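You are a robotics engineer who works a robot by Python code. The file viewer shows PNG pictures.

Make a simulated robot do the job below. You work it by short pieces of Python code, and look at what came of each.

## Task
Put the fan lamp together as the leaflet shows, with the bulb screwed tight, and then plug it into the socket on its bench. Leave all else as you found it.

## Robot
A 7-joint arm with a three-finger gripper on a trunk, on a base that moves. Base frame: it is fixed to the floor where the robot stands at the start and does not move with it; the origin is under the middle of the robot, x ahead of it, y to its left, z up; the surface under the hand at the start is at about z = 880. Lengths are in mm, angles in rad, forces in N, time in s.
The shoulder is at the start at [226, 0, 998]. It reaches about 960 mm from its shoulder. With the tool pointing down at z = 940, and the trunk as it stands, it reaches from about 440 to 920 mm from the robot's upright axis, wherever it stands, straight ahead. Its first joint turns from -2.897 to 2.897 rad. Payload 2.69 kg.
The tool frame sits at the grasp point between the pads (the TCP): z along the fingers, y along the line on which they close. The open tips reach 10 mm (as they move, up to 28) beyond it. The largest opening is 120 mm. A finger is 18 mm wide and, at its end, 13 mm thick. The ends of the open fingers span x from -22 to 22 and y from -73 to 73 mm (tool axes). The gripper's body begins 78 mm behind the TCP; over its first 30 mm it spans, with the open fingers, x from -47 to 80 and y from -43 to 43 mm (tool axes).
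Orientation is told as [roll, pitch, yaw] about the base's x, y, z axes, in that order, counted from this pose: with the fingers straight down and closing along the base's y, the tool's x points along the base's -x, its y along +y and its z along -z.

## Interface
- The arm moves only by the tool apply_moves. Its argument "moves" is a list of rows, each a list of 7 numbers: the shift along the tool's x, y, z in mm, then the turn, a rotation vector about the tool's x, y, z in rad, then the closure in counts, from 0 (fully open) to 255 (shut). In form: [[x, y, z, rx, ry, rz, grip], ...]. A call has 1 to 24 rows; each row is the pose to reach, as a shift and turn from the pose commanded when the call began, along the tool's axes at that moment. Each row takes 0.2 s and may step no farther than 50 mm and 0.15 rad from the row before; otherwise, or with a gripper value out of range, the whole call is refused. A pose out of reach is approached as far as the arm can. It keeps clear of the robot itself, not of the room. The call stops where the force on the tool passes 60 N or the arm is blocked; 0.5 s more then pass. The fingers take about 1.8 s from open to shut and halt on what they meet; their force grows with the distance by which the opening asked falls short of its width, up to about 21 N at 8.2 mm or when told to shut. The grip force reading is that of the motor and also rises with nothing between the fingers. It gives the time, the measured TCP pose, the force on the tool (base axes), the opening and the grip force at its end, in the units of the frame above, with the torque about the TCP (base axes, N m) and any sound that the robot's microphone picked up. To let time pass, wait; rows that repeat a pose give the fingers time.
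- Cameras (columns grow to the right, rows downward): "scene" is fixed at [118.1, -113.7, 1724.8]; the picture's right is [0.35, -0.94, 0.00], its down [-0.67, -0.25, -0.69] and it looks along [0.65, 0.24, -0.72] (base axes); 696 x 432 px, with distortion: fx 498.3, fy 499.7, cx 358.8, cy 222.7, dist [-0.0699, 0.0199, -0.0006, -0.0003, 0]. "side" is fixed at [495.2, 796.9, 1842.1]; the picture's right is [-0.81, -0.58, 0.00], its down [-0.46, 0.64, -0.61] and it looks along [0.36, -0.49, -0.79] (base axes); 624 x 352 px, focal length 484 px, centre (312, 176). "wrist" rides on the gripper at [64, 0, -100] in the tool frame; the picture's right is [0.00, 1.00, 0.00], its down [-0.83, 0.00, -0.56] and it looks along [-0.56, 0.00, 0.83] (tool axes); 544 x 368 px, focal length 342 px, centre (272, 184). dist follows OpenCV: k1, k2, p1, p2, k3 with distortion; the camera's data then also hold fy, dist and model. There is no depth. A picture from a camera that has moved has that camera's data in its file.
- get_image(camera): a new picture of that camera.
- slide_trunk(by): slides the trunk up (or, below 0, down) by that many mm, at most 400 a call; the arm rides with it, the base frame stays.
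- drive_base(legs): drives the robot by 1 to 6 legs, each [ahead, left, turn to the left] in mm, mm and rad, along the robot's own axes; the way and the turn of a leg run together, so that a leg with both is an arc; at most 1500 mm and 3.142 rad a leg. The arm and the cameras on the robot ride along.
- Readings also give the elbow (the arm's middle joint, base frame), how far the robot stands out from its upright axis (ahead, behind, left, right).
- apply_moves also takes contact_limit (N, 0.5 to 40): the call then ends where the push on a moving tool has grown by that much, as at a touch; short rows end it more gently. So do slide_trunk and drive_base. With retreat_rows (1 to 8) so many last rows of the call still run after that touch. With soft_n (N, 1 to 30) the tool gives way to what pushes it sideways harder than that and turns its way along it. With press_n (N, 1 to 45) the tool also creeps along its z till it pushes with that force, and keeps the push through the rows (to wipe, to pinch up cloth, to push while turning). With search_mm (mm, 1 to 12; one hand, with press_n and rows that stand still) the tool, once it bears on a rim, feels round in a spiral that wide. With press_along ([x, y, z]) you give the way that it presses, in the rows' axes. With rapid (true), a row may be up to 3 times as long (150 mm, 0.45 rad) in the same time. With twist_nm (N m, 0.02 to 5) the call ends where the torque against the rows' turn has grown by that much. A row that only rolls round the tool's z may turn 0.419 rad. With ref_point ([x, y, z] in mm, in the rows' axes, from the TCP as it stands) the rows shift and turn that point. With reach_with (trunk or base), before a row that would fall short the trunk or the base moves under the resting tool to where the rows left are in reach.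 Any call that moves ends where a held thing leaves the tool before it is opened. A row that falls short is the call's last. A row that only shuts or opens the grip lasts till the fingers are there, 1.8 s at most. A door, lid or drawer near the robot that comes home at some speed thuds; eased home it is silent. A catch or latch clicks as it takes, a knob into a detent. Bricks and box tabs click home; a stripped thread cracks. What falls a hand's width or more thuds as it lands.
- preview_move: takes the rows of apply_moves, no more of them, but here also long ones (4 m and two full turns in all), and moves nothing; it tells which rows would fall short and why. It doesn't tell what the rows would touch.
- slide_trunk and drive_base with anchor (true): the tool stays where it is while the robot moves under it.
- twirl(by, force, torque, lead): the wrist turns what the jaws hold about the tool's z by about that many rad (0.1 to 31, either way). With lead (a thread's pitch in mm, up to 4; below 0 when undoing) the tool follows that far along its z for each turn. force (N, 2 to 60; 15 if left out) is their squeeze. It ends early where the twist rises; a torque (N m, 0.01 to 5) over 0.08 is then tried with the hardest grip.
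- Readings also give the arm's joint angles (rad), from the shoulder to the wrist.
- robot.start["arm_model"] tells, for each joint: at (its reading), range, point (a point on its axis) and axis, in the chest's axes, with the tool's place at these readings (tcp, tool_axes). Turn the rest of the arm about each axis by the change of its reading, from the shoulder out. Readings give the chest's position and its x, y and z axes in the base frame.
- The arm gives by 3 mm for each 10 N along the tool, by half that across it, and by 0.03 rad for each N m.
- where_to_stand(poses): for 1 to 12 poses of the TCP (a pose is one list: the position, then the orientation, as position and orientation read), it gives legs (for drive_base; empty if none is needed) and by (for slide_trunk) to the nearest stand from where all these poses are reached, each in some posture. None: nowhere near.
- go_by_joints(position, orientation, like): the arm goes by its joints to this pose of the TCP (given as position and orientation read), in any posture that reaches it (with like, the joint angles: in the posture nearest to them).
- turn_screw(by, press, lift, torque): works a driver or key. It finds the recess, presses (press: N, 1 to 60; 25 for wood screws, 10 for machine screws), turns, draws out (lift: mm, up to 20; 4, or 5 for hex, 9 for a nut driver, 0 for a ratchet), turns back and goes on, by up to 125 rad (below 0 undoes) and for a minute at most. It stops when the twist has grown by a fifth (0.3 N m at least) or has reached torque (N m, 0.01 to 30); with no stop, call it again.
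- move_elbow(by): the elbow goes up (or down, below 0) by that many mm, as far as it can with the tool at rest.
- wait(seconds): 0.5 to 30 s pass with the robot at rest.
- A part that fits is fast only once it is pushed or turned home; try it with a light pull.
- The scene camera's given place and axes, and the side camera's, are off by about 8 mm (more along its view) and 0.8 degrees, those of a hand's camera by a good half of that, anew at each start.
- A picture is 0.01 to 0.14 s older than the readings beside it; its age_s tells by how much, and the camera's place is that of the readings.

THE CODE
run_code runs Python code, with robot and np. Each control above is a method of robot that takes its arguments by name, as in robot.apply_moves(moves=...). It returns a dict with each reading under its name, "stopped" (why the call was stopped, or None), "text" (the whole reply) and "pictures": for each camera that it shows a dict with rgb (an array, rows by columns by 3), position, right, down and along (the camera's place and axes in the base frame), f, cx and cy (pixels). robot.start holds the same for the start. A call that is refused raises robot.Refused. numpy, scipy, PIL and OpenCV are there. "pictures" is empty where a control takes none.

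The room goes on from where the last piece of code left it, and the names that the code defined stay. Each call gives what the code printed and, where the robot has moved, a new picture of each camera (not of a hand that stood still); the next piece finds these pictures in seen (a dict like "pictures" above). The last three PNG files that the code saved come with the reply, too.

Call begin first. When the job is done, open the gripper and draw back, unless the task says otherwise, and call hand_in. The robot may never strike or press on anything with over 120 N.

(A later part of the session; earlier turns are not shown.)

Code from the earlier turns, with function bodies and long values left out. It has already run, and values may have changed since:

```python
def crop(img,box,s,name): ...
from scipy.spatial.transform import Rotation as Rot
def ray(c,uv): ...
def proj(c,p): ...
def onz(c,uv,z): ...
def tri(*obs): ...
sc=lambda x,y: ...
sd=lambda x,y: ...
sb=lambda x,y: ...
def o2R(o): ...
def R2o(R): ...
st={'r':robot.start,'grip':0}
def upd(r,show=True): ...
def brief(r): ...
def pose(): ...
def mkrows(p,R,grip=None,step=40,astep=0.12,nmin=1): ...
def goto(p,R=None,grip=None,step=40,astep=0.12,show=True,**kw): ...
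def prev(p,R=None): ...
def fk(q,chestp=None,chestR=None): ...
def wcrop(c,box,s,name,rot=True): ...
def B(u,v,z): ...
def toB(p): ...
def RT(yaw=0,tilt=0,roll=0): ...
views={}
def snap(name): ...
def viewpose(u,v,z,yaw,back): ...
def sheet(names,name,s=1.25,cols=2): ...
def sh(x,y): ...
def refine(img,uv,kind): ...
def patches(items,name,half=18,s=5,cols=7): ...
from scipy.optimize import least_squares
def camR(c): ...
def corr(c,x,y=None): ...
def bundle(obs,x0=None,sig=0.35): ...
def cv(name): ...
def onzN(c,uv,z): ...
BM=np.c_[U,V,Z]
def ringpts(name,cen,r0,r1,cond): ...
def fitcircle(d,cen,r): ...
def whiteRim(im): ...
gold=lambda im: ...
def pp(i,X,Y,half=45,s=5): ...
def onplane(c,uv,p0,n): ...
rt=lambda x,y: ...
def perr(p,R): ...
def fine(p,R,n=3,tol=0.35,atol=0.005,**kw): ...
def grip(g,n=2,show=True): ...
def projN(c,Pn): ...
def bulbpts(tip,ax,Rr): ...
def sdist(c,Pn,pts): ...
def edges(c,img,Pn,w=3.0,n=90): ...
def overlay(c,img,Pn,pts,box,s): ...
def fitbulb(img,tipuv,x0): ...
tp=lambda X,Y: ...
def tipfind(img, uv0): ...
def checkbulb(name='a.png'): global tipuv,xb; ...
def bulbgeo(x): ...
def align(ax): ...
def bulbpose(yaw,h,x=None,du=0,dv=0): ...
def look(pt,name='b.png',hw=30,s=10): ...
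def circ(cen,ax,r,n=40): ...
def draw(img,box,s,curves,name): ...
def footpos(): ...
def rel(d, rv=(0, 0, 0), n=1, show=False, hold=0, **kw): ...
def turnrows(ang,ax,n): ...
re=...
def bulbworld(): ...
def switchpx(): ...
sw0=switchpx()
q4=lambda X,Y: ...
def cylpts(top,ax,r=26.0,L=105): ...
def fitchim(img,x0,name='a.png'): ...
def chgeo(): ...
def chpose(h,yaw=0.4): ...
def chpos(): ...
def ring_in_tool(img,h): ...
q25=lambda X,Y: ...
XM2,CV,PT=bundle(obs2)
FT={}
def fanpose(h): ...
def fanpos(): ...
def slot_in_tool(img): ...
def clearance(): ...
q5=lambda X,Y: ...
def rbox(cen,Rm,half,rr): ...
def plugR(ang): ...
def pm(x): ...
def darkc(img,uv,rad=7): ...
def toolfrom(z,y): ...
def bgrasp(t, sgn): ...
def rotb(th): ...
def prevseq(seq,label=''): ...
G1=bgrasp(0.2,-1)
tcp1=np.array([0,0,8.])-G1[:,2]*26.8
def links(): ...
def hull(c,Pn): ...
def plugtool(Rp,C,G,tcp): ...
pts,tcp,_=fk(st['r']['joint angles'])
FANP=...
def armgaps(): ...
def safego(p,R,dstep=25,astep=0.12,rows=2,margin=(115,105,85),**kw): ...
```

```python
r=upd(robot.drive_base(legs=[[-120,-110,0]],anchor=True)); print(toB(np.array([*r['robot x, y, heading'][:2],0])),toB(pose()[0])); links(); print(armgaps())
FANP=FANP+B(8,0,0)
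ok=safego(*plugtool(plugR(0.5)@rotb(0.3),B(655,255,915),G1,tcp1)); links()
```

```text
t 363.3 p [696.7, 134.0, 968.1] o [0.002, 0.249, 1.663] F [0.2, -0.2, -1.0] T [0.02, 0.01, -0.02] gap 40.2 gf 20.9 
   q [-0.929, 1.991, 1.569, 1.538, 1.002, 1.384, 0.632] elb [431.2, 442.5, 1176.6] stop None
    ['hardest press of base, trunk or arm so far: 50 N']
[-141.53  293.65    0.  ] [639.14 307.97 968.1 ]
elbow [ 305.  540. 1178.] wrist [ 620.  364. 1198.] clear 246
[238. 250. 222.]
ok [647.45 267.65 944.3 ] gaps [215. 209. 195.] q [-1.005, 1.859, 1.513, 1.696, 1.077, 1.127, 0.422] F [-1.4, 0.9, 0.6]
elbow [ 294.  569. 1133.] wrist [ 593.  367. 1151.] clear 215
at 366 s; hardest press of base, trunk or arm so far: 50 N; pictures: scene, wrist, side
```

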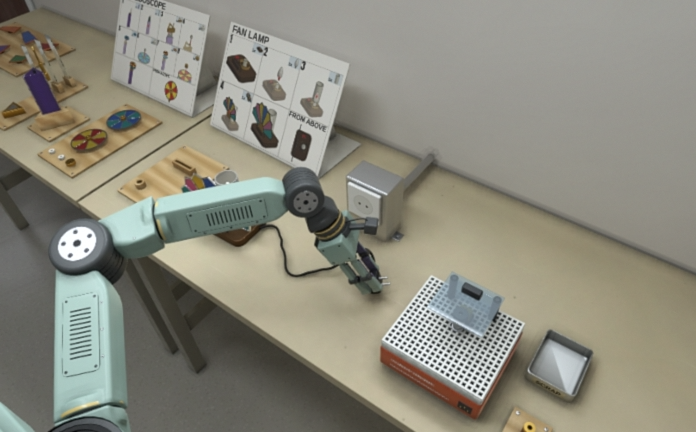

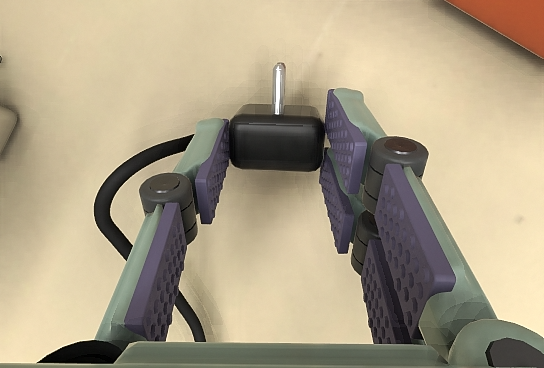

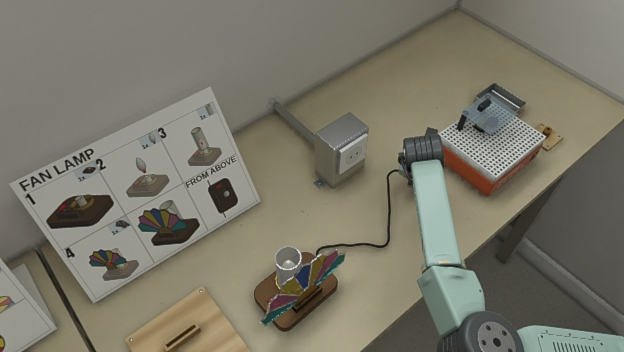

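```python
ok=safego(*plugtool(plugR(0.5)@rotb(0.82),B(655,255,908),G1,tcp1),margin=(125,110,100)); links()
if ok:
    for i in range(6):
        r=rel([0,0,-2.5],n=2,contact_limit=2.5); p,R=pose(); print(toB(p-R@G1.T@tcp1),r['force'],r['stopped'],armgaps())
        if r['stopped']: break
    look(B(655,255,900),'a.png',hw=40,s=7)
```

```text
ok [642.71 280.46 927.6 ] gaps [131. 135. 248.] q [-1.236, 1.478, 1.443, 1.848, 1.072, 0.834, 0.66] F [-0.1, -1.9, -0.3]
elbow [ 229.  624. 1000.] wrist [ 545.  455. 1052.] clear 131
[654.57 255.96 904.42] [0.4, -0.5, -1.3] None [131. 132. 248.]
[655.39 254.83 903.62] [0.2, -0.1, 0.2] None [130. 130. 248.]
[655.61 255.93 899.82] [0.4, -0.3, -1.4] None [130. 128. 248.]
[655.64 256.05 899.72] [1.2, 0.7, 1.0] stopped in row 2: the force on the tool changed by as much as was asked; the commanded pose now lies on the row's line, as far along as the tool got [129. 127. 249.]
at 373 s; hardest press of base, trunk or arm so far: 50 N; pictures: scene, wrist, side, a.png
```

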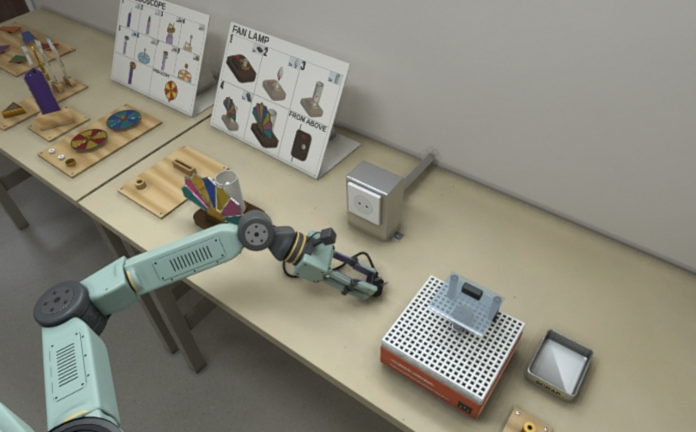

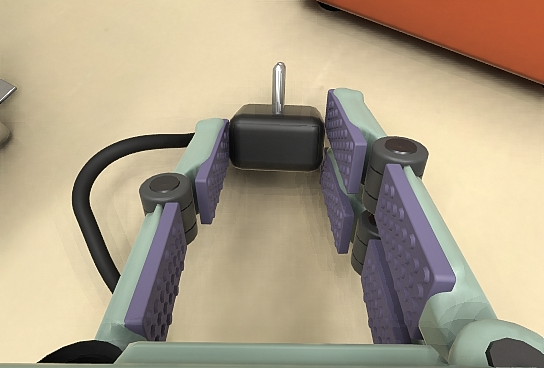

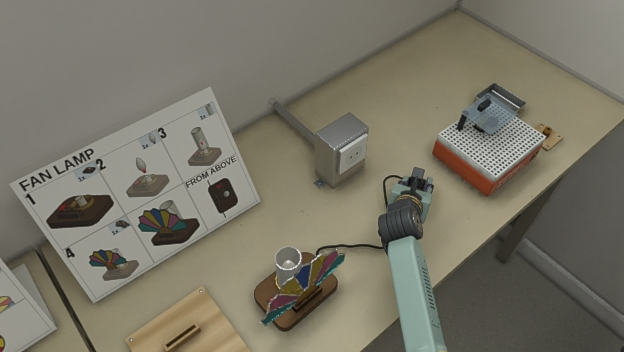

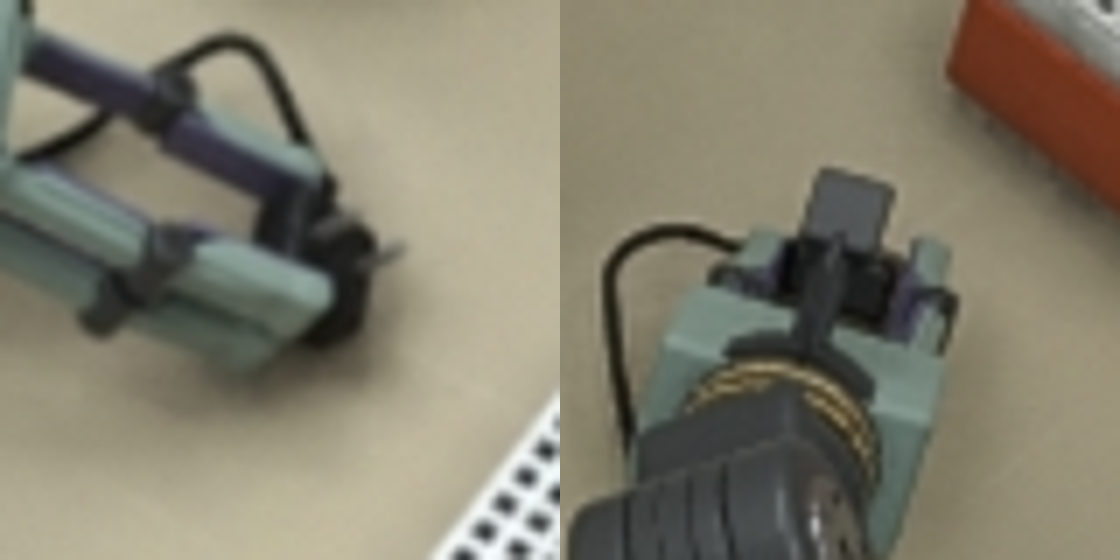

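```python
grip(70,2); snap('pl1')
r=rel([0,0,30],n=3); r=upd(robot.move_elbow(by=80),False); links(); snap('pl2')
ok=safego(B(640,260,1010),RT(2.1,0)); links(); upd(robot.wait(seconds=0.5),False); snap('pl3')
sheet(['pl1','pl3'],'a.png')
```

```text
t 374.2 p [692.3, 107.4, 919.1] o [-0.008, 1.019, 1.811] F [0.4, -0.2, -0.4] T [-0.03, -0.04, 0.0] gap 87.4 gf 0.0 
   q [-1.241, 1.466, 1.454, 1.852, 1.082, 0.827, 0.667] elb [378.0, 544.2, 996.6] stop None
    ['mean force: [-0.12, 0.18, 0.16]', "joints allow a turn about the tool's z of: [2.443, -4.712]", 'hardest press of base, trunk or arm so far: 50 N']
elbow [ 224.  622. 1088.] wrist [ 545.  456. 1071.] clear 142
ok [ 639.44  260.77 1011.2 ] gaps [298. 296. 188.] q [-0.684, 2.04, 1.541, 1.391, 1.114, 1.674, 0.319] F [-0.9, -0.4, -0.6]
elbow [ 351.  472. 1192.] wrist [ 639.  260. 1246.] clear 298
at 384 s; hardest press of base, trunk or arm so far: 50 N; pictures: scene, wrist, side, a.png
```

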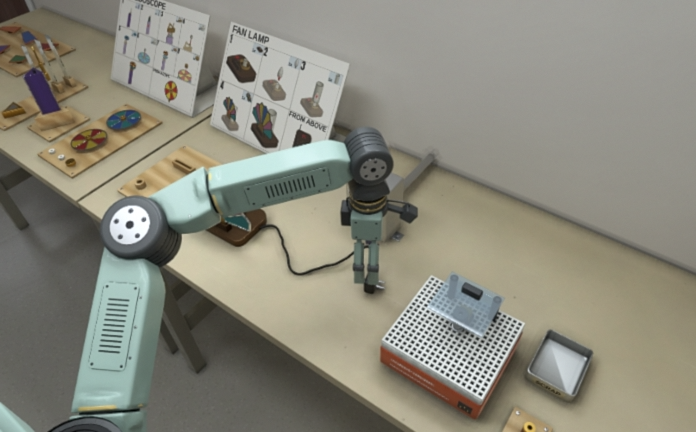

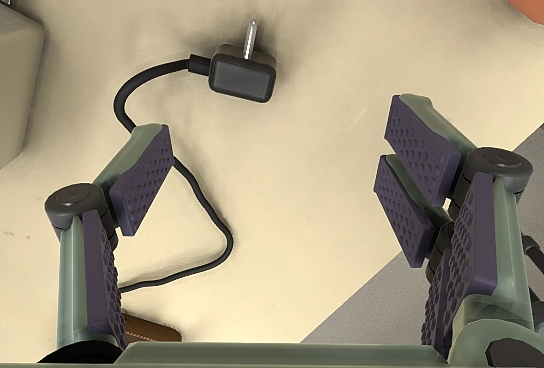

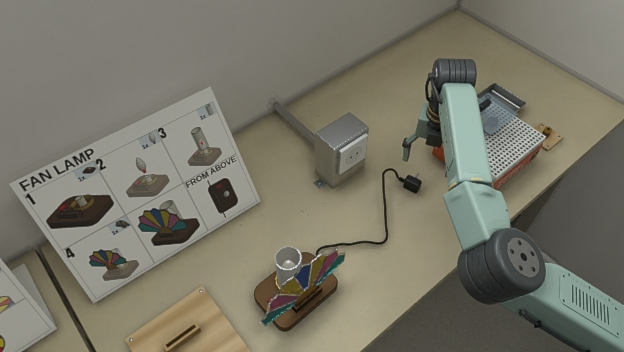

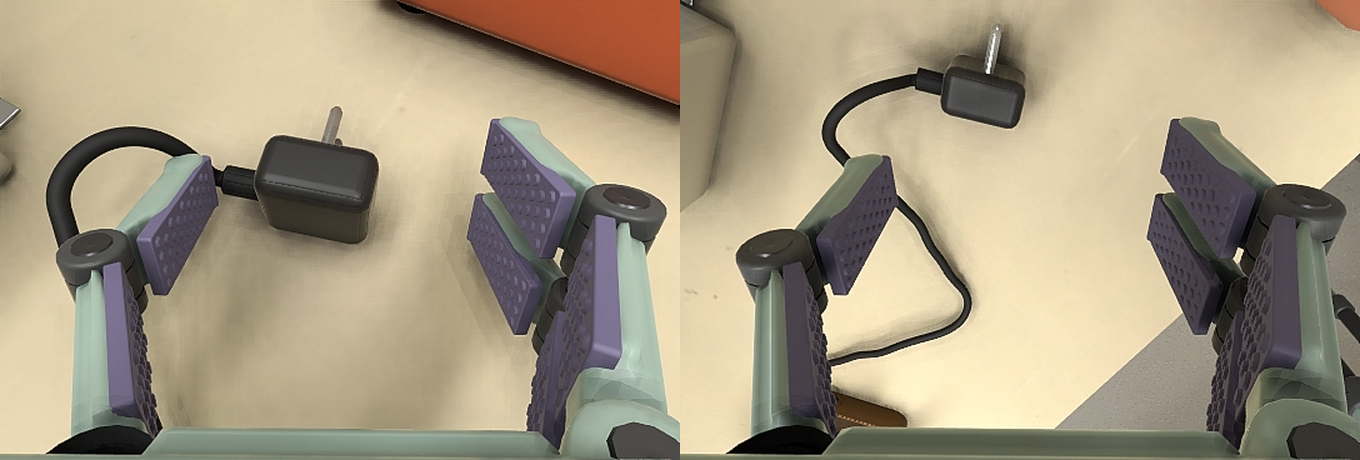

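```python
ok=safego(B(560,250,1110),RT(1.2,0.1),dstep=60,astep=0.3,rows=2)
r=upd(robot.drive_base(legs=[[0,400,0]],contact_limit=15)); print(toB(np.array([*r['robot x, y, heading'][:2],0])),toB(pose()[0])); links()
upd(robot.wait(seconds=0.5),False); snap('l1')
ok=safego(B(590,600,1110),RT(1.6,0.0),dstep=60,astep=0.3,rows=2); upd(robot.wait(seconds=0.5),False); snap('l2')
ok=safego(B(520,655,1100),RT(0.3,0.2),dstep=60,astep=0.3,rows=2)
ok=safego(B(490,655,1000),RT(0.05,0.35),dstep=40,astep=0.3,rows=2,margin=(100,105,85)); upd(robot.wait(seconds=0.5),False); snap('l3')
wcrop(views['l2'],(100,0,440,330),3,'a.png',False); wcrop(views['l3'],(0,0,544,368),2.5,'b.png',True)
```

```text
ok [ 560.09  249.47 1110.6 ] gaps [344. 339. 267.] q [-0.742, 2.077, 1.227, 1.524, 1.14, 1.946, 1.03] F [-0.4, 0.0, 0.3]
t 396.1 p [699.7, 476.6, 1110.6] o [0.002, -0.098, 0.939] F [-0.3, 1.2, 0.2] T [-0.02, 0.0, -0.01] gap 87.4 gf 0.1 
   q [-0.74, 2.077, 1.229, 1.522, 1.14, 1.948, 1.028] elb [541.1, 757.4, 1216.6] stop None
    ['hardest press of base, trunk or arm so far: 50 N']
[-148.32  687.86    0.  ] [ 554.3   639.91 1110.6 ]
elbow [ 326.  873. 1214.] wrist [ 548.  618. 1345.] clear 242
ok [ 588.45  600.02 1110.4 ] gaps [162. 335. 513.] q [-0.607, 2.093, 1.326, 1.346, 1.093, 1.892, 0.674] F [-1.6, -0.1, 0.5]
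ok [ 519.03  655.49 1099.3 ] gaps [168. 324. 549.] q [-0.878, 1.934, 1.025, 1.81, 1.26, 1.932, 1.794] F [-0.4, 0.0, 0.2]
ok [ 492.99  653.04 1001.1 ] gaps [137. 277. 522.] q [-1.04, 1.805, 1.103, 2.204, 1.438, 1.693, 1.885] F [-0.7, 0.9, -0.1]
at 406 s; hardest press of base, trunk or arm so far: 50 N; pictures: scene, wrist, side, a.png, b.png
```

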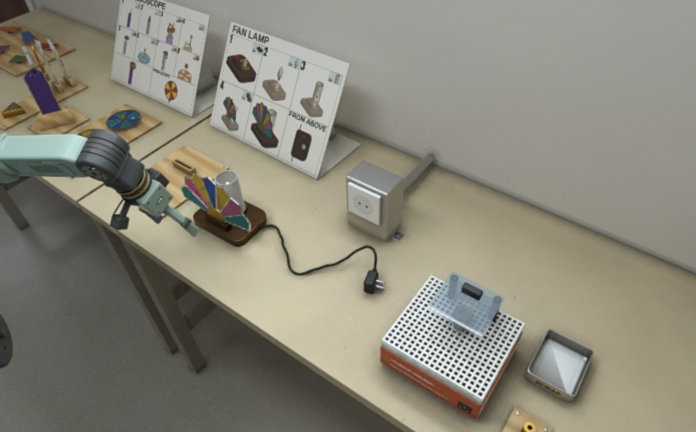

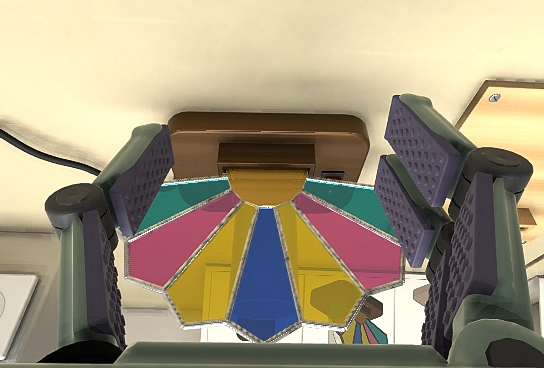

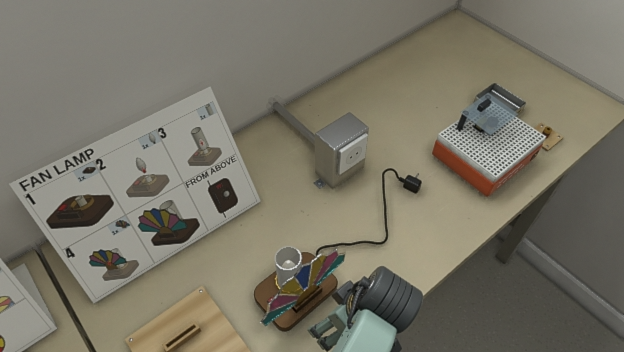

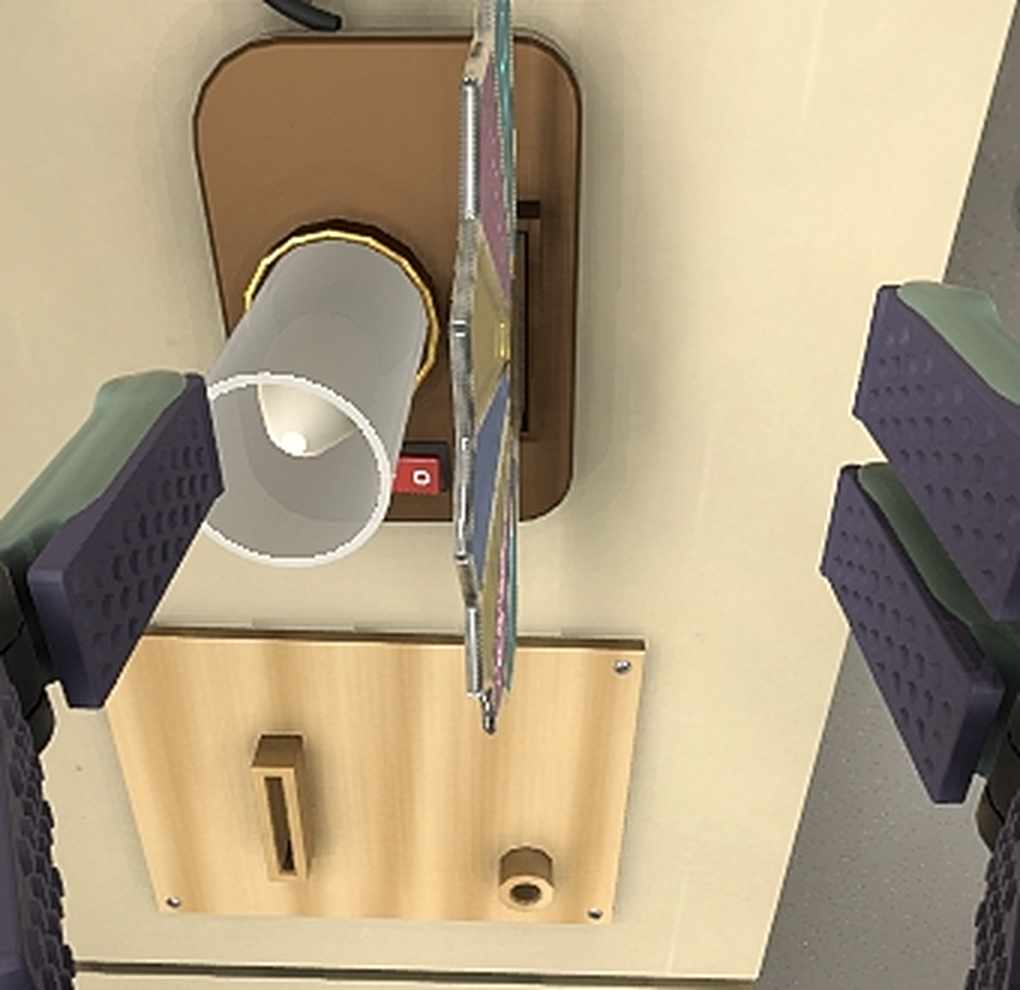

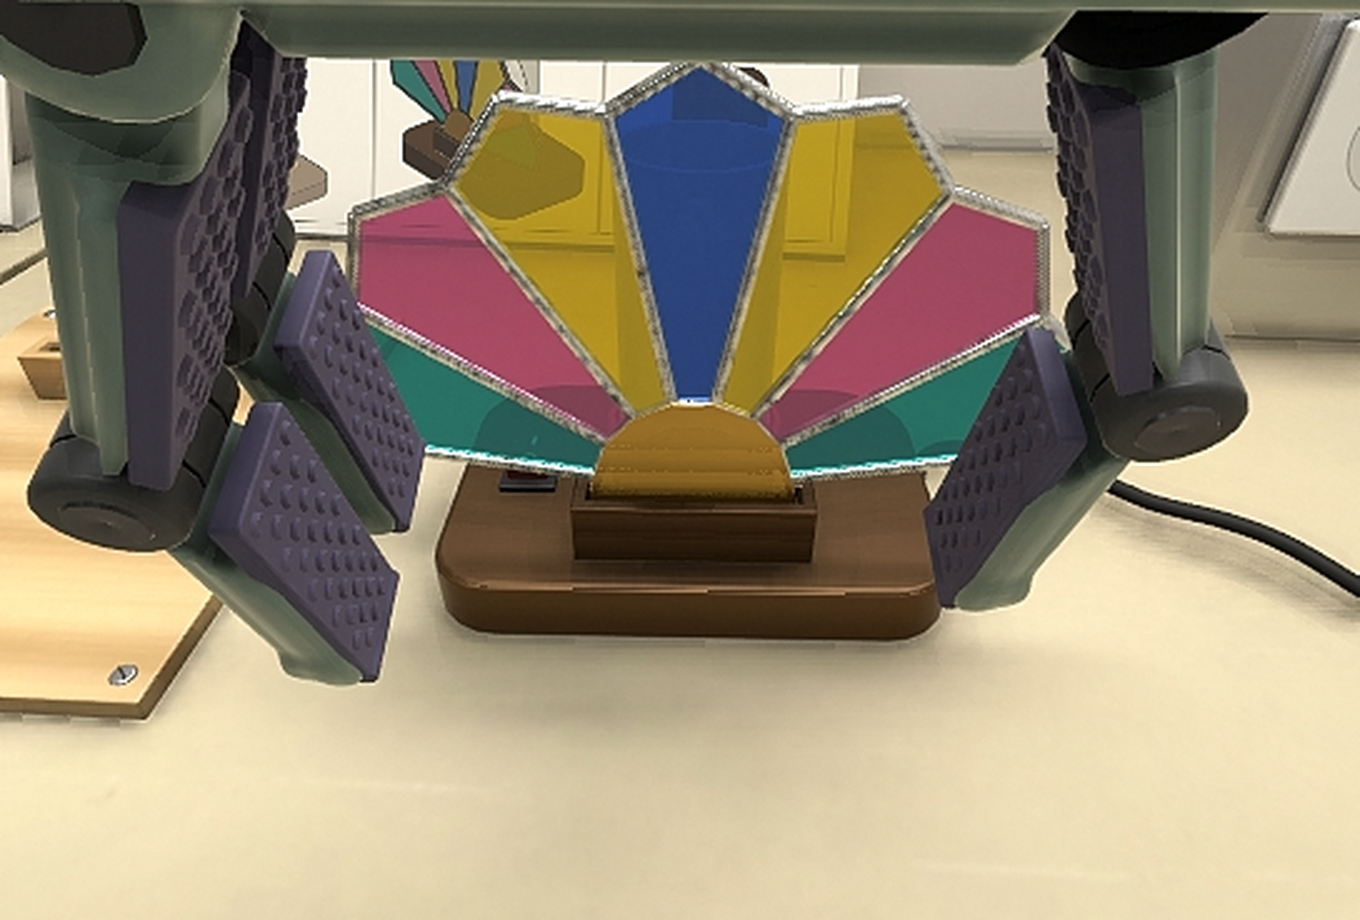

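```python
q3=lambda X,Y:np.array([100+(X+.5)/3-.5,(Y+.5)/3-.5])
rt=lambda x,y:(543.5-(x+.5)/2.5,367.5-(y+.5)/2.5)
FT2={}
for n,a,b in [('pR',(470,80),(1048,222)),('yR',(459,328),(903,98)),('blue',(463,558),(703,57)),('yL',(474,692),(497,95)),('pL',(488,730),(350,212))]:
    p,e=tri((cv('l2'),q3(*a)),(cv('l3'),rt(*b))); FT2[n]=toB(p); print(n,toB(p),e,'expected z',round(FT[n][2]+14.7,1))
print('slot front top R',toB(tri((cv('l2'),q3(543,220)),(cv('l3'),rt(817,507)))[0]))
print('slot front L/R',[toB(onz(cv('l3'),rt(*xy),921)) for xy in [(570,506),(817,507)]])
print('bulb tip',toB(onz(cv('l2'),q3(294,443),989.5)),'switch O',toB(onz(cv('l2'),q3(422,477),909.3)))
d={n:ringpts(n,[647,660,1006],20,32,whiteRim) for n in ['l1','l2']}; fitcircle(d,[647,660,1006],25)
for n,xy in [('FR',(621,666)),('FL',(595,913)),('BL',(174,903))]: print(n,toB(onz(cv('l2'),q3(*xy),886.6)-PT[n]))
```

```text
pR [ 599.27  568.   1002.03] [0.6, 0.6] expected z 1003.1
yR [ 599.66  607.   1029.38] [0.5, 0.5] expected z 1030.4
blue [ 598.13  652.85 1037.93] [0.6, 0.6] expected z 1038.7
yL [ 595.95  698.42 1029.28] [0.1, 0.1] expected z 1029.9
pL [ 592.93  736.88 1002.25] [0.3, 0.3] expected z 1002.7
slot front top R [582.46 616.35 924.36]
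slot front L/R [array([583.02, 687.37, 921.  ]), array([587.19, 616.5 , 921.  ])]
bulb tip [642.81 653.74 989.5 ] switch O [619.3 708.2 909.3]
circle [ 641.9   653.35 1007.43   23.96] spread [-1.31 -0.07  1.35] {'l1': 170, 'l2': 6}
FR [-0.86 -0.53 -0.23]
FL [-1.73 -0.16  0.03]
BL [-1.53  0.97  0.94]
at 406 s; hardest press of base, trunk or arm so far: 50 N; pictures: none, as the robot has not moved
```

```python
Rf2=RT(np.pi/2+0.045)
ok=safego(B(500,655,1100),RT(0.3,0.2),dstep=40,astep=0.3)
st['grip']=175
ok=ok and safego(B(590,652.5,1100),Rf2,dstep=60,astep=0.3)
if ok:
    r=goto(B(589,652.5,1042),Rf2,step=6,contact_limit=2.5); print(toB(pose()[0]))
    c=snap('l4'); wcrop(c,(170,0,390,300),3.5,'a.png',False)
```

```text
ok [ 501.12  654.37 1100.2 ] gaps [181. 346. 548.] q [-0.939, 1.99, 1.028, 1.868, 1.19, 1.878, 1.77] F [-0.3, -0.4, -0.5]
ok [ 590.49  652.08 1100.6 ] gaps [145. 346. 556.] q [-0.737, 2.103, 1.347, 1.386, 1.065, 1.857, 0.754] F [-0.4, -0.4, 0.7]
t 416.3 p [733.7, 480.3, 1040.7] o [0.002, 0.0, 1.361] F [-0.6, -0.1, 0.0] T [0.04, -0.02, -0.03] gap 37.9 gf 0.0 
   q [-0.782, 2.032, 1.382, 1.532, 1.11, 1.756, 0.695] elb [541.6, 777.5, 1193.9] stop None
    ["joints allow a turn about the tool's z of: [2.269, -3.665]", 'hardest press of base, trunk or arm so far: 50 N']
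[ 586.22  652.19 1040.7 ]
at 416 s; hardest press of base, trunk or arm so far: 50 N; pictures: scene, wrist, side, a.png
```

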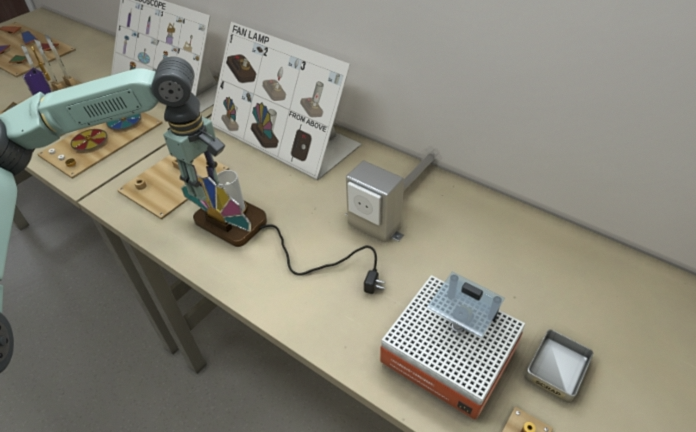

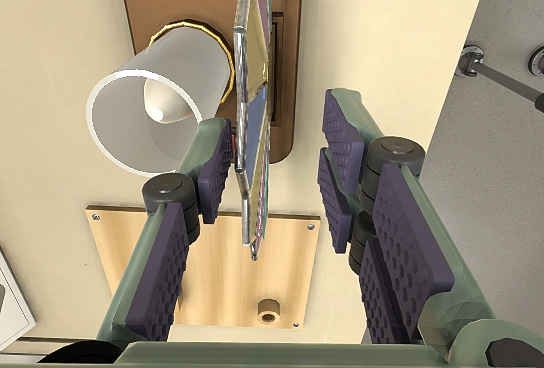

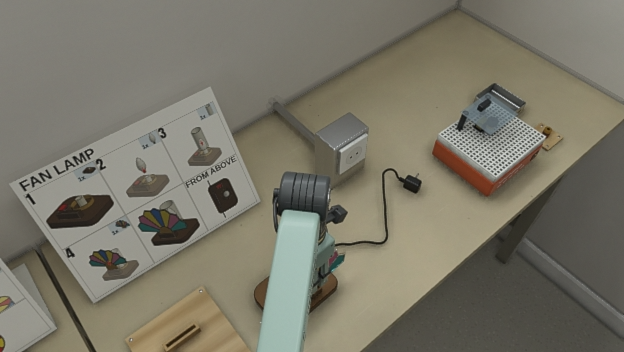

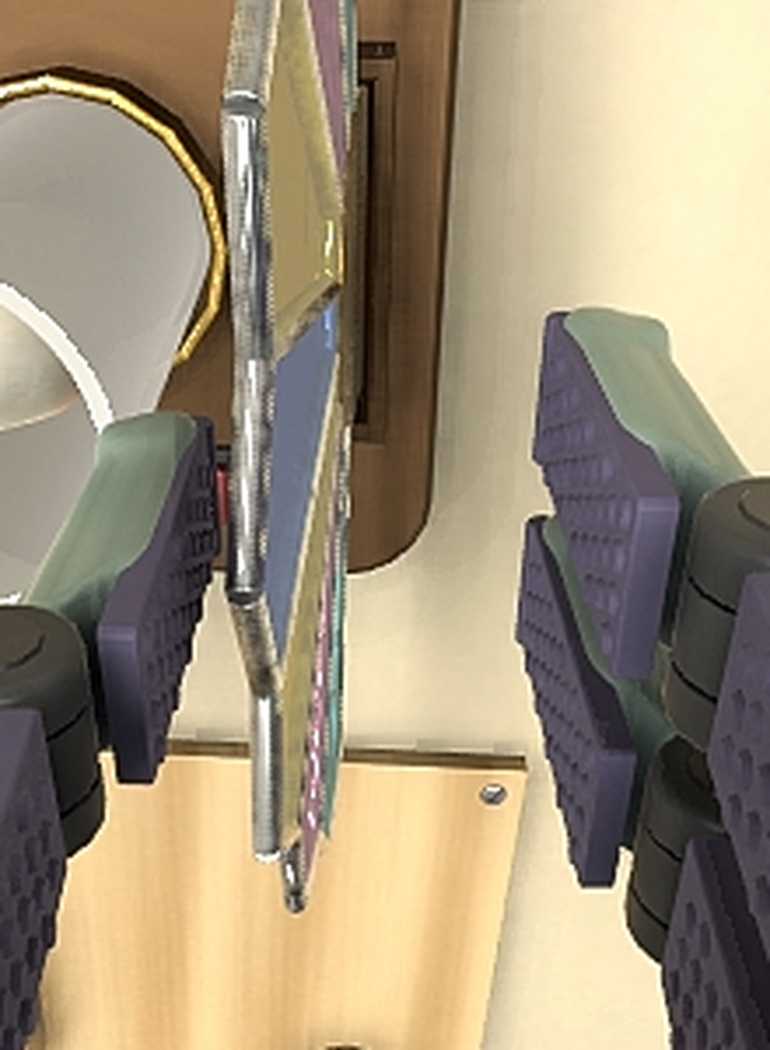

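```python
r=rel([3.6,0.2,0],n=2,hold=1); print(toB(pose()[0]))
for g in (195,210,222,232,240): r=grip(g,2,False); print(g,r['finger_gap'],r['force'])
c=snap('l5'); wcrop(c,(170,0,390,300),3.5,'a.png',False)
```

```text
[ 591.44  653.16 1040.1 ]
195 27.9 [0.4, 0.3, 0.6]
210 21.2 [-0.5, -0.9, 0.3]
222 15.2 [0.1, -0.6, -0.2]
232 11.2 [0.4, 0.2, 0.5]
240 6.4 [0.8, 0.1, 0.2]
at 421 s; hardest press of base, trunk or arm so far: 50 N; pictures: scene, wrist, side, a.png
```

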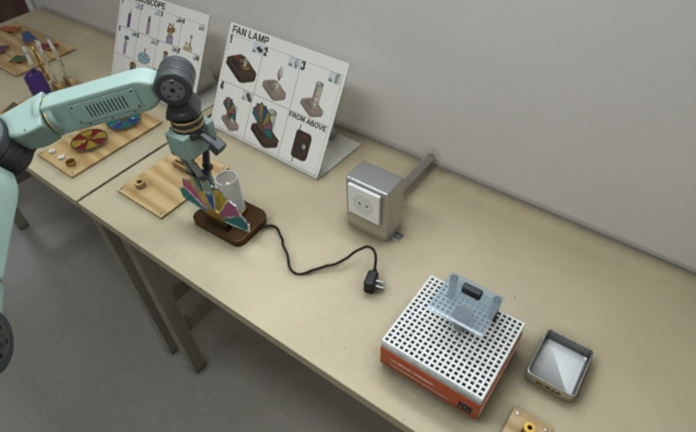

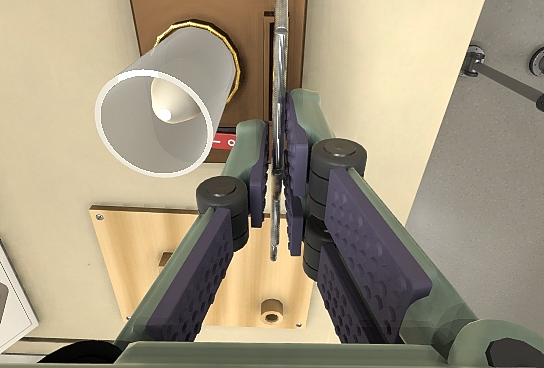

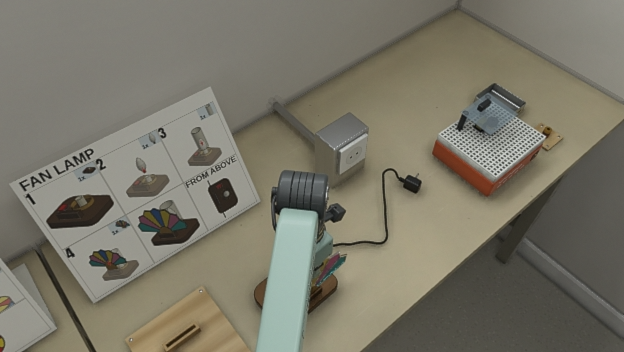

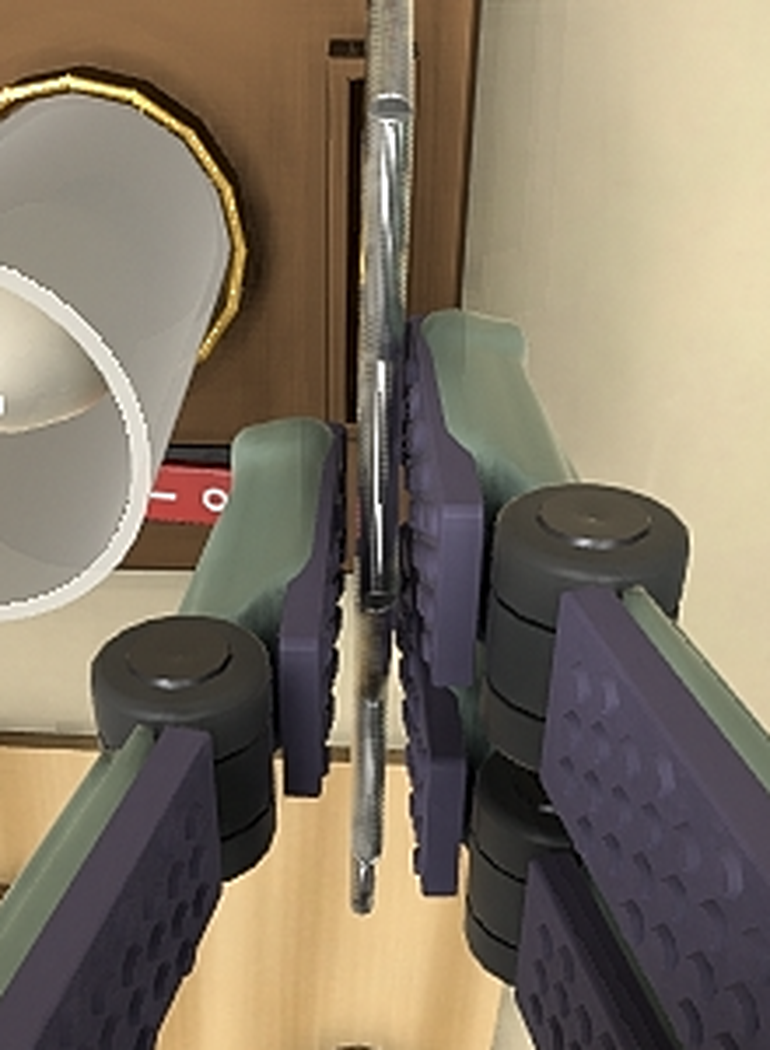

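```python
grip(180,2,False); snap('l6')
r=rel([0,0,72],n=8,contact_limit=2.5); upd(robot.wait(seconds=0.5),False); snap('l7'); sheet(['l6','l7'],'a.png')
FANP=FANP-B(6,2,0)
print(toB(pose()[0]),armgaps())
r=upd(robot.drive_base(legs=[[0,-400,0]],contact_limit=15)); print(toB(np.array([*r['robot x, y, heading'][:2],0])),toB(pose()[0])); links()
```

```text
[ 590.46  653.73 1113.5 ] [158. 347. 563.]
t 434.5 p [641.2, 93.6, 1113.9] o [0.002, 0.0, 1.36] F [0.8, -0.2, -0.2] T [0.04, 0.01, 0.03] gap 35.1 gf 0.0 
   q [-0.724, 2.115, 1.337, 1.349, 1.065, 1.883, 0.761] elb [437.6, 364.2, 1220.3] stop None
    ['hardest press of base, trunk or arm so far: 50 N']
[-142.48  283.98    0.  ] [ 595.84  254.7  1113.9 ]
elbow [ 331.  464. 1222.] wrist [ 596.  254. 1349.] clear 346
at 434 s; hardest press of base, trunk or arm so far: 50 N; pictures: scene, wrist, side, a.png
```

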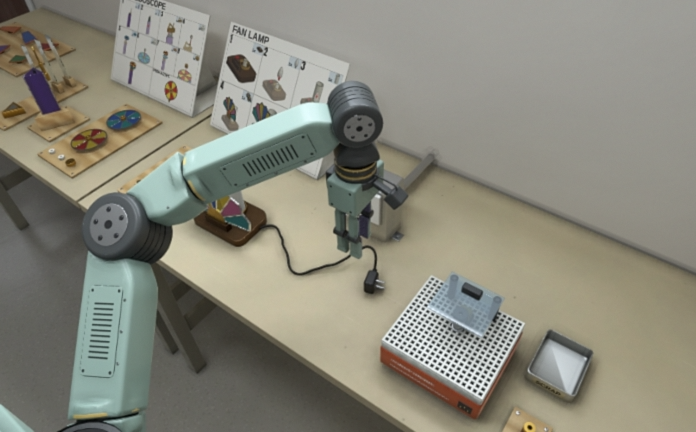

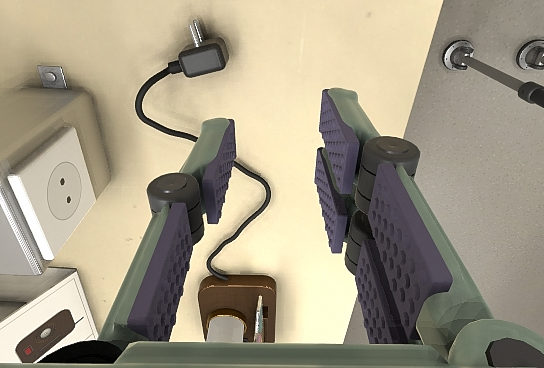

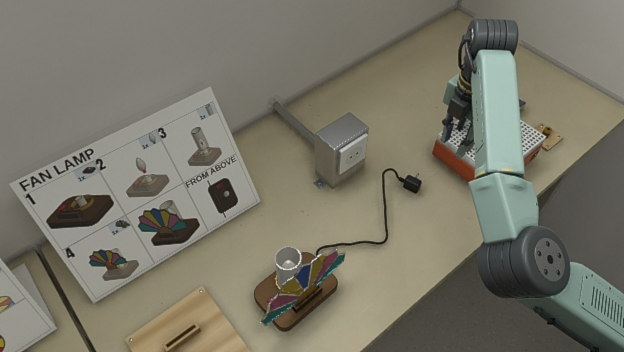

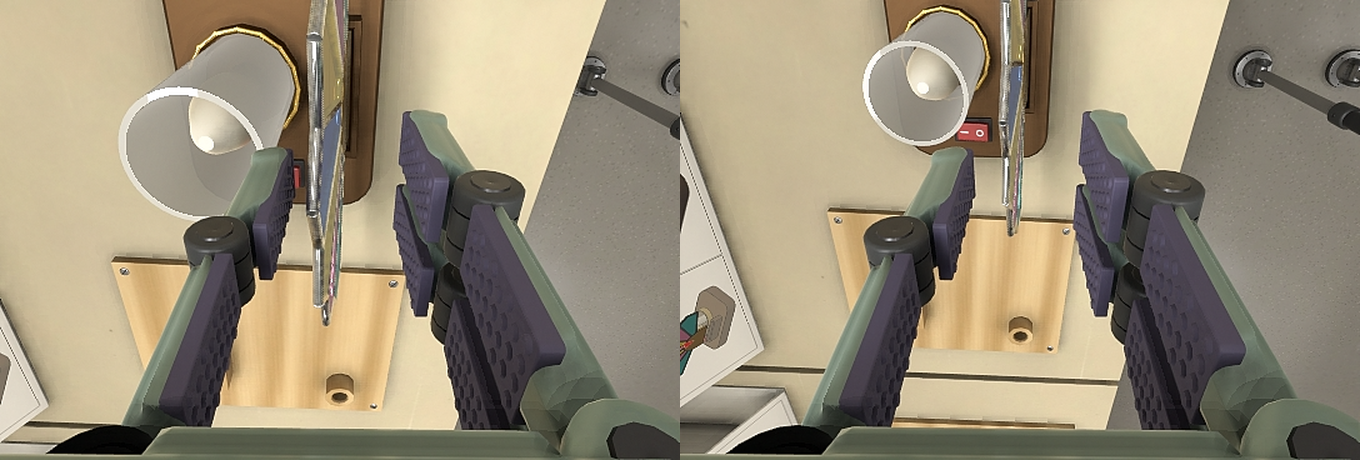

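```python
r=upd(robot.drive_base(legs=[[0,400,0]],contact_limit=15),False); print(toB(np.array([*r['robot x, y, heading'][:2],0])),toB(pose()[0]))
st['grip']=170
ok=safego(B(592,652.5,1090),Rf2,dstep=30); upd(robot.wait(seconds=0.5),False); c=snap('l8')
d={'l8':ringpts('l8',[643,654,1006],20,32,whiteRim)}
uv=d['l8']; q=onzN(cv('l8'),uv,1006.2)@BM; s=least_squares(lambda x:np.hypot(q[:,0]-x[0],q[:,1]-x[1])-24.6,[643,654],loss='soft_l1'); print('chimney',s.x,len(uv))
wcrop(c,(120,0,390,300),3.5,'a.png',False)
```

```text
[-145.87  680.95    0.  ] [ 593.04  646.34 1113.7 ]
ok [ 591.23  652.8  1090.8 ] gaps [134. 341. 550.] q [-0.761, 2.084, 1.344, 1.417, 1.08, 1.843, 0.738] F [0.6, -0.4, 0.1]
chimney [643.64 653.03] 379
at 444 s; hardest press of base, trunk or arm so far: 50 N; pictures: scene, wrist, side, a.png
```

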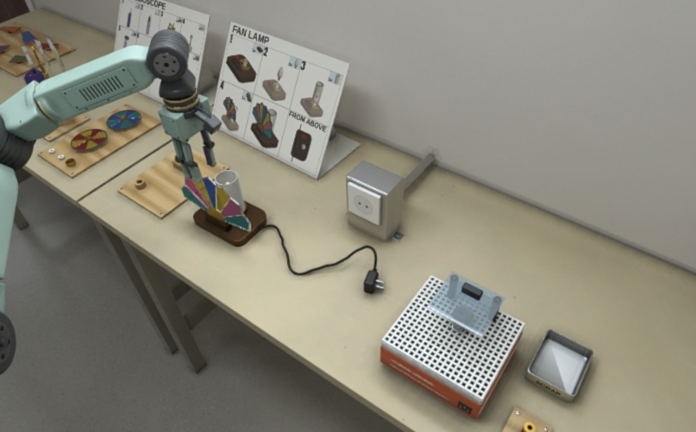

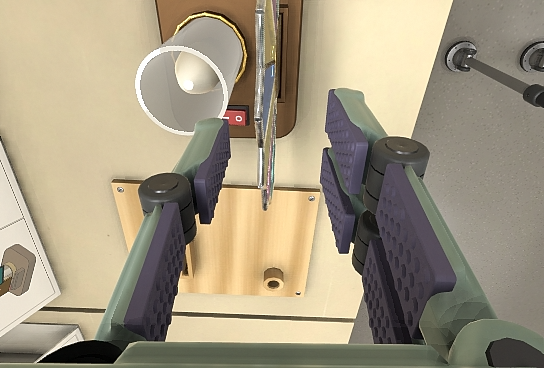

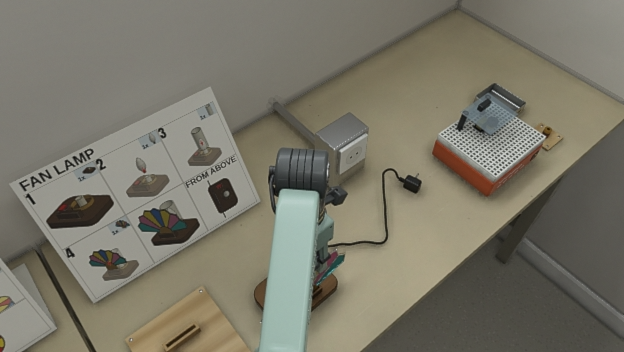

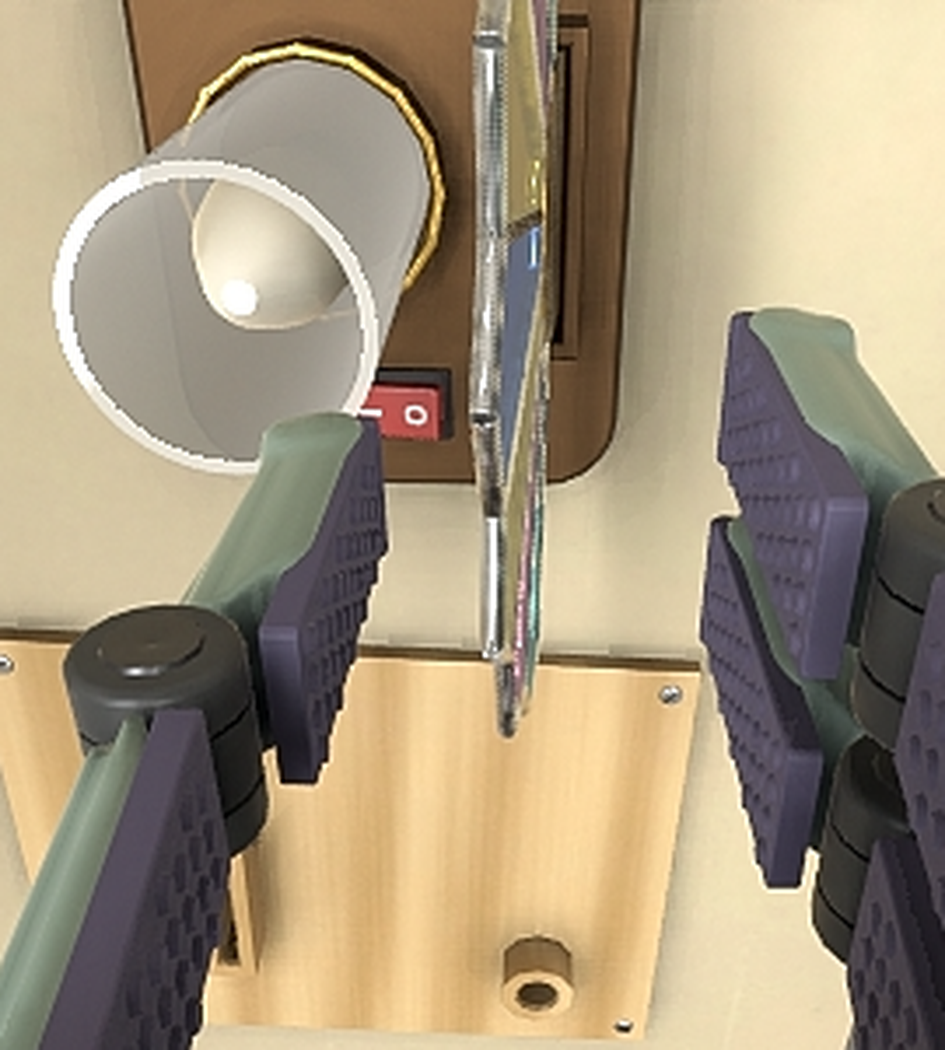

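```python
r=rel([0,0,-49],n=8,rv=[0,0,0.012],contact_limit=2.5); print(toB(pose()[0]),r['stopped'])
for g in (195,215,228): r=grip(g,2,False)
r=rel([0,0,-21],n=7,contact_limit=2.5); print(toB(pose()[0]),r['stopped'],r['force'])
grip(240,2,False); r=grip(255,3)
c=snap('l9'); wcrop(c,(170,0,390,300),3.5,'a.png',False)
```

```text
[ 591.29  651.78 1040.9 ] None
[ 590.99  650.97 1018.4 ] None [0.2, 0.7, -0.4]
t 452.7 p [738.0, 478.0, 1018.3] o [-0.001, -0.001, 1.368] F [0.5, -0.7, 0.0] T [-0.01, -0.03, 0.01] gap 4.1 gf 19.3 
   q [-0.801, 1.997, 1.398, 1.566, 1.14, 1.731, 0.679] elb [551.4, 778.1, 1187.9] stop None
    ['mean force: [-0.02, 0.02, -0.03]', "joints allow a turn about the tool's z of: [2.269, -3.665]", 'hardest press of base, trunk or arm so far: 50 N']
at 453 s; hardest press of base, trunk or arm so far: 50 N; pictures: scene, wrist, side, a.png
```

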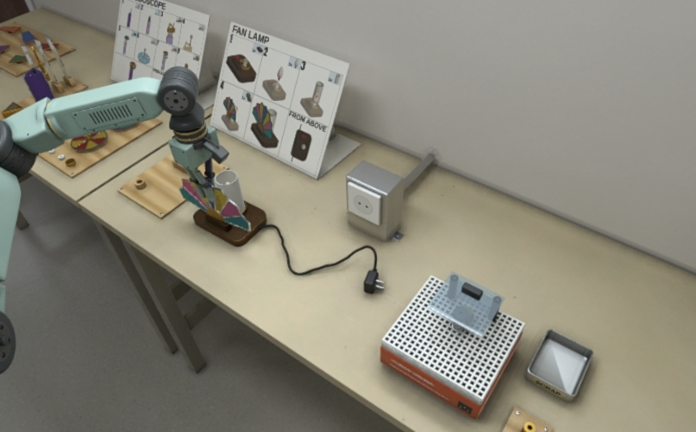

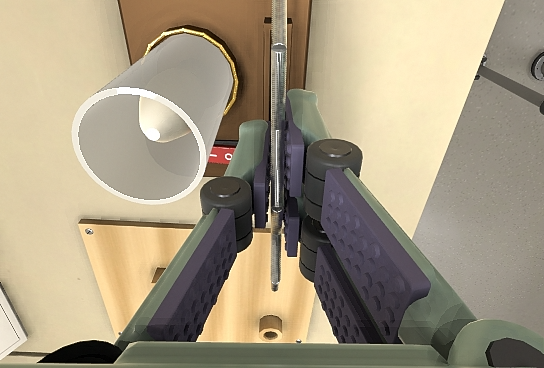

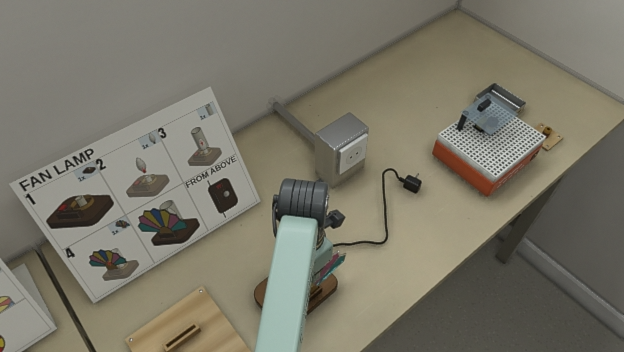

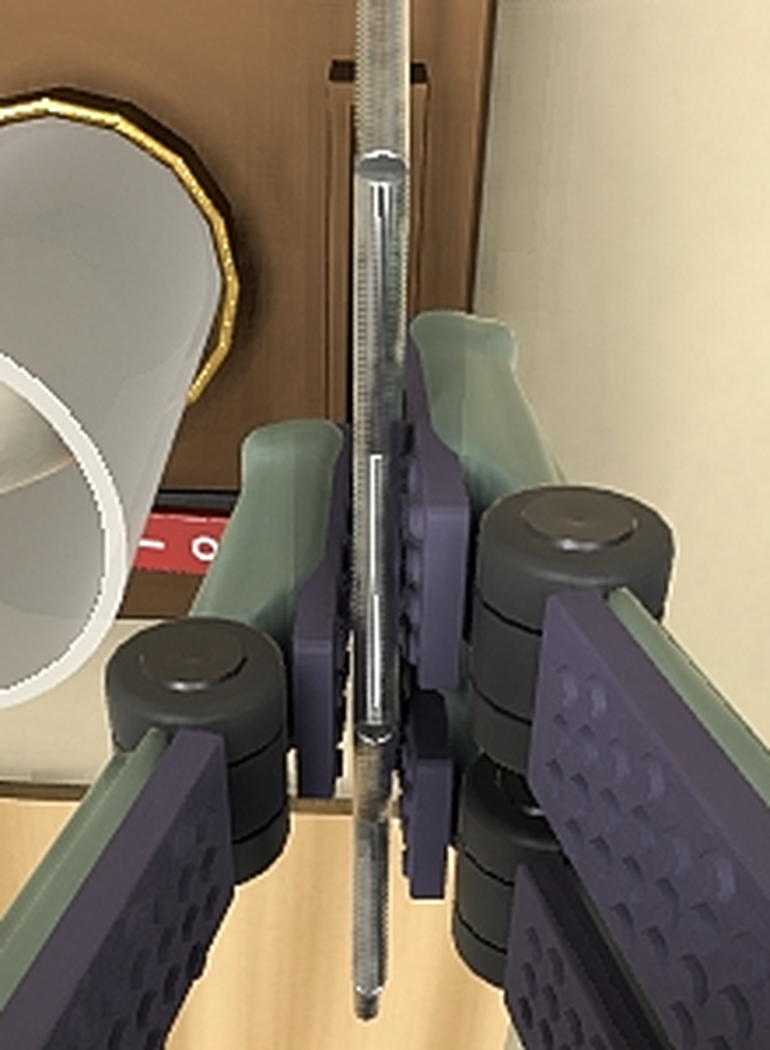

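```python
def meanF(r): return eval(re.search(r'mean force: (\[.*?\])',r['text']).group(1))
r=rel([0,0,5],n=3,hold=3); print(toB(pose()[0]),meanF(r))
r=rel([0,0,-7],n=5,contact_limit=3); print(toB(pose()[0]),r['stopped'])
r=upd(robot.apply_moves(moves=[[0,0,0,0,0,0,st['grip']]]*10,press_n=10))
for i in range(6):
    r=rel([0,0,0.8],hold=2); fm=meanF(r); print(toB(pose()[0]),fm)
    if fm[2]<1.5: break
grip(218,3,False); upd(robot.wait(seconds=1.5),False)
c=snap('l10'); wcrop(c,(170,0,390,300),3.5,'a.png',False)
```

```text
[ 592.09  651.89 1022.9 ] [0.03, 0.28, -2.14]
[ 593.25  652.61 1018.9 ] stopped in row 5: the force on the tool changed by as much as was asked; the commanded pose now lies on the row's line, as far along as the tool got
t 458.2 p [740.6, 478.9, 1018.9] o [-0.004, 0.0, 1.367] F [0.3, -0.3, 9.9] T [0.03, -0.04, -0.06] gap 4.1 gf 19.1 
   q [-0.799, 1.995, 1.4, 1.564, 1.143, 1.728, 0.679] elb [549.5, 779.2, 1184.0] stop None
    ['mean force: [-0.11, 0.05, 9.53]', "joints allow a turn about the tool's z of: [2.269, -3.665]", 'hardest press of base, trunk or arm so far: 50 N']
[ 593.34  652.63 1018.9 ] [-0.06, 0.55, 8.26]
[ 592.36  652.06 1019.7 ] [-0.34, -0.63, 6.26]
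[ 592.36  652.06 1019.7 ] [-0.79, -0.69, 6.58]
[ 592.26  652.03 1019.7 ] [0.42, 0.08, 3.8]
[ 592.26  652.03 1019.7 ] [0.47, -0.07, 2.05]
[ 592.26  652.03 1019.7 ] [-0.22, -0.37, 0.29]
at 465 s; hardest press of base, trunk or arm so far: 50 N; pictures: scene, wrist, side, a.png
```

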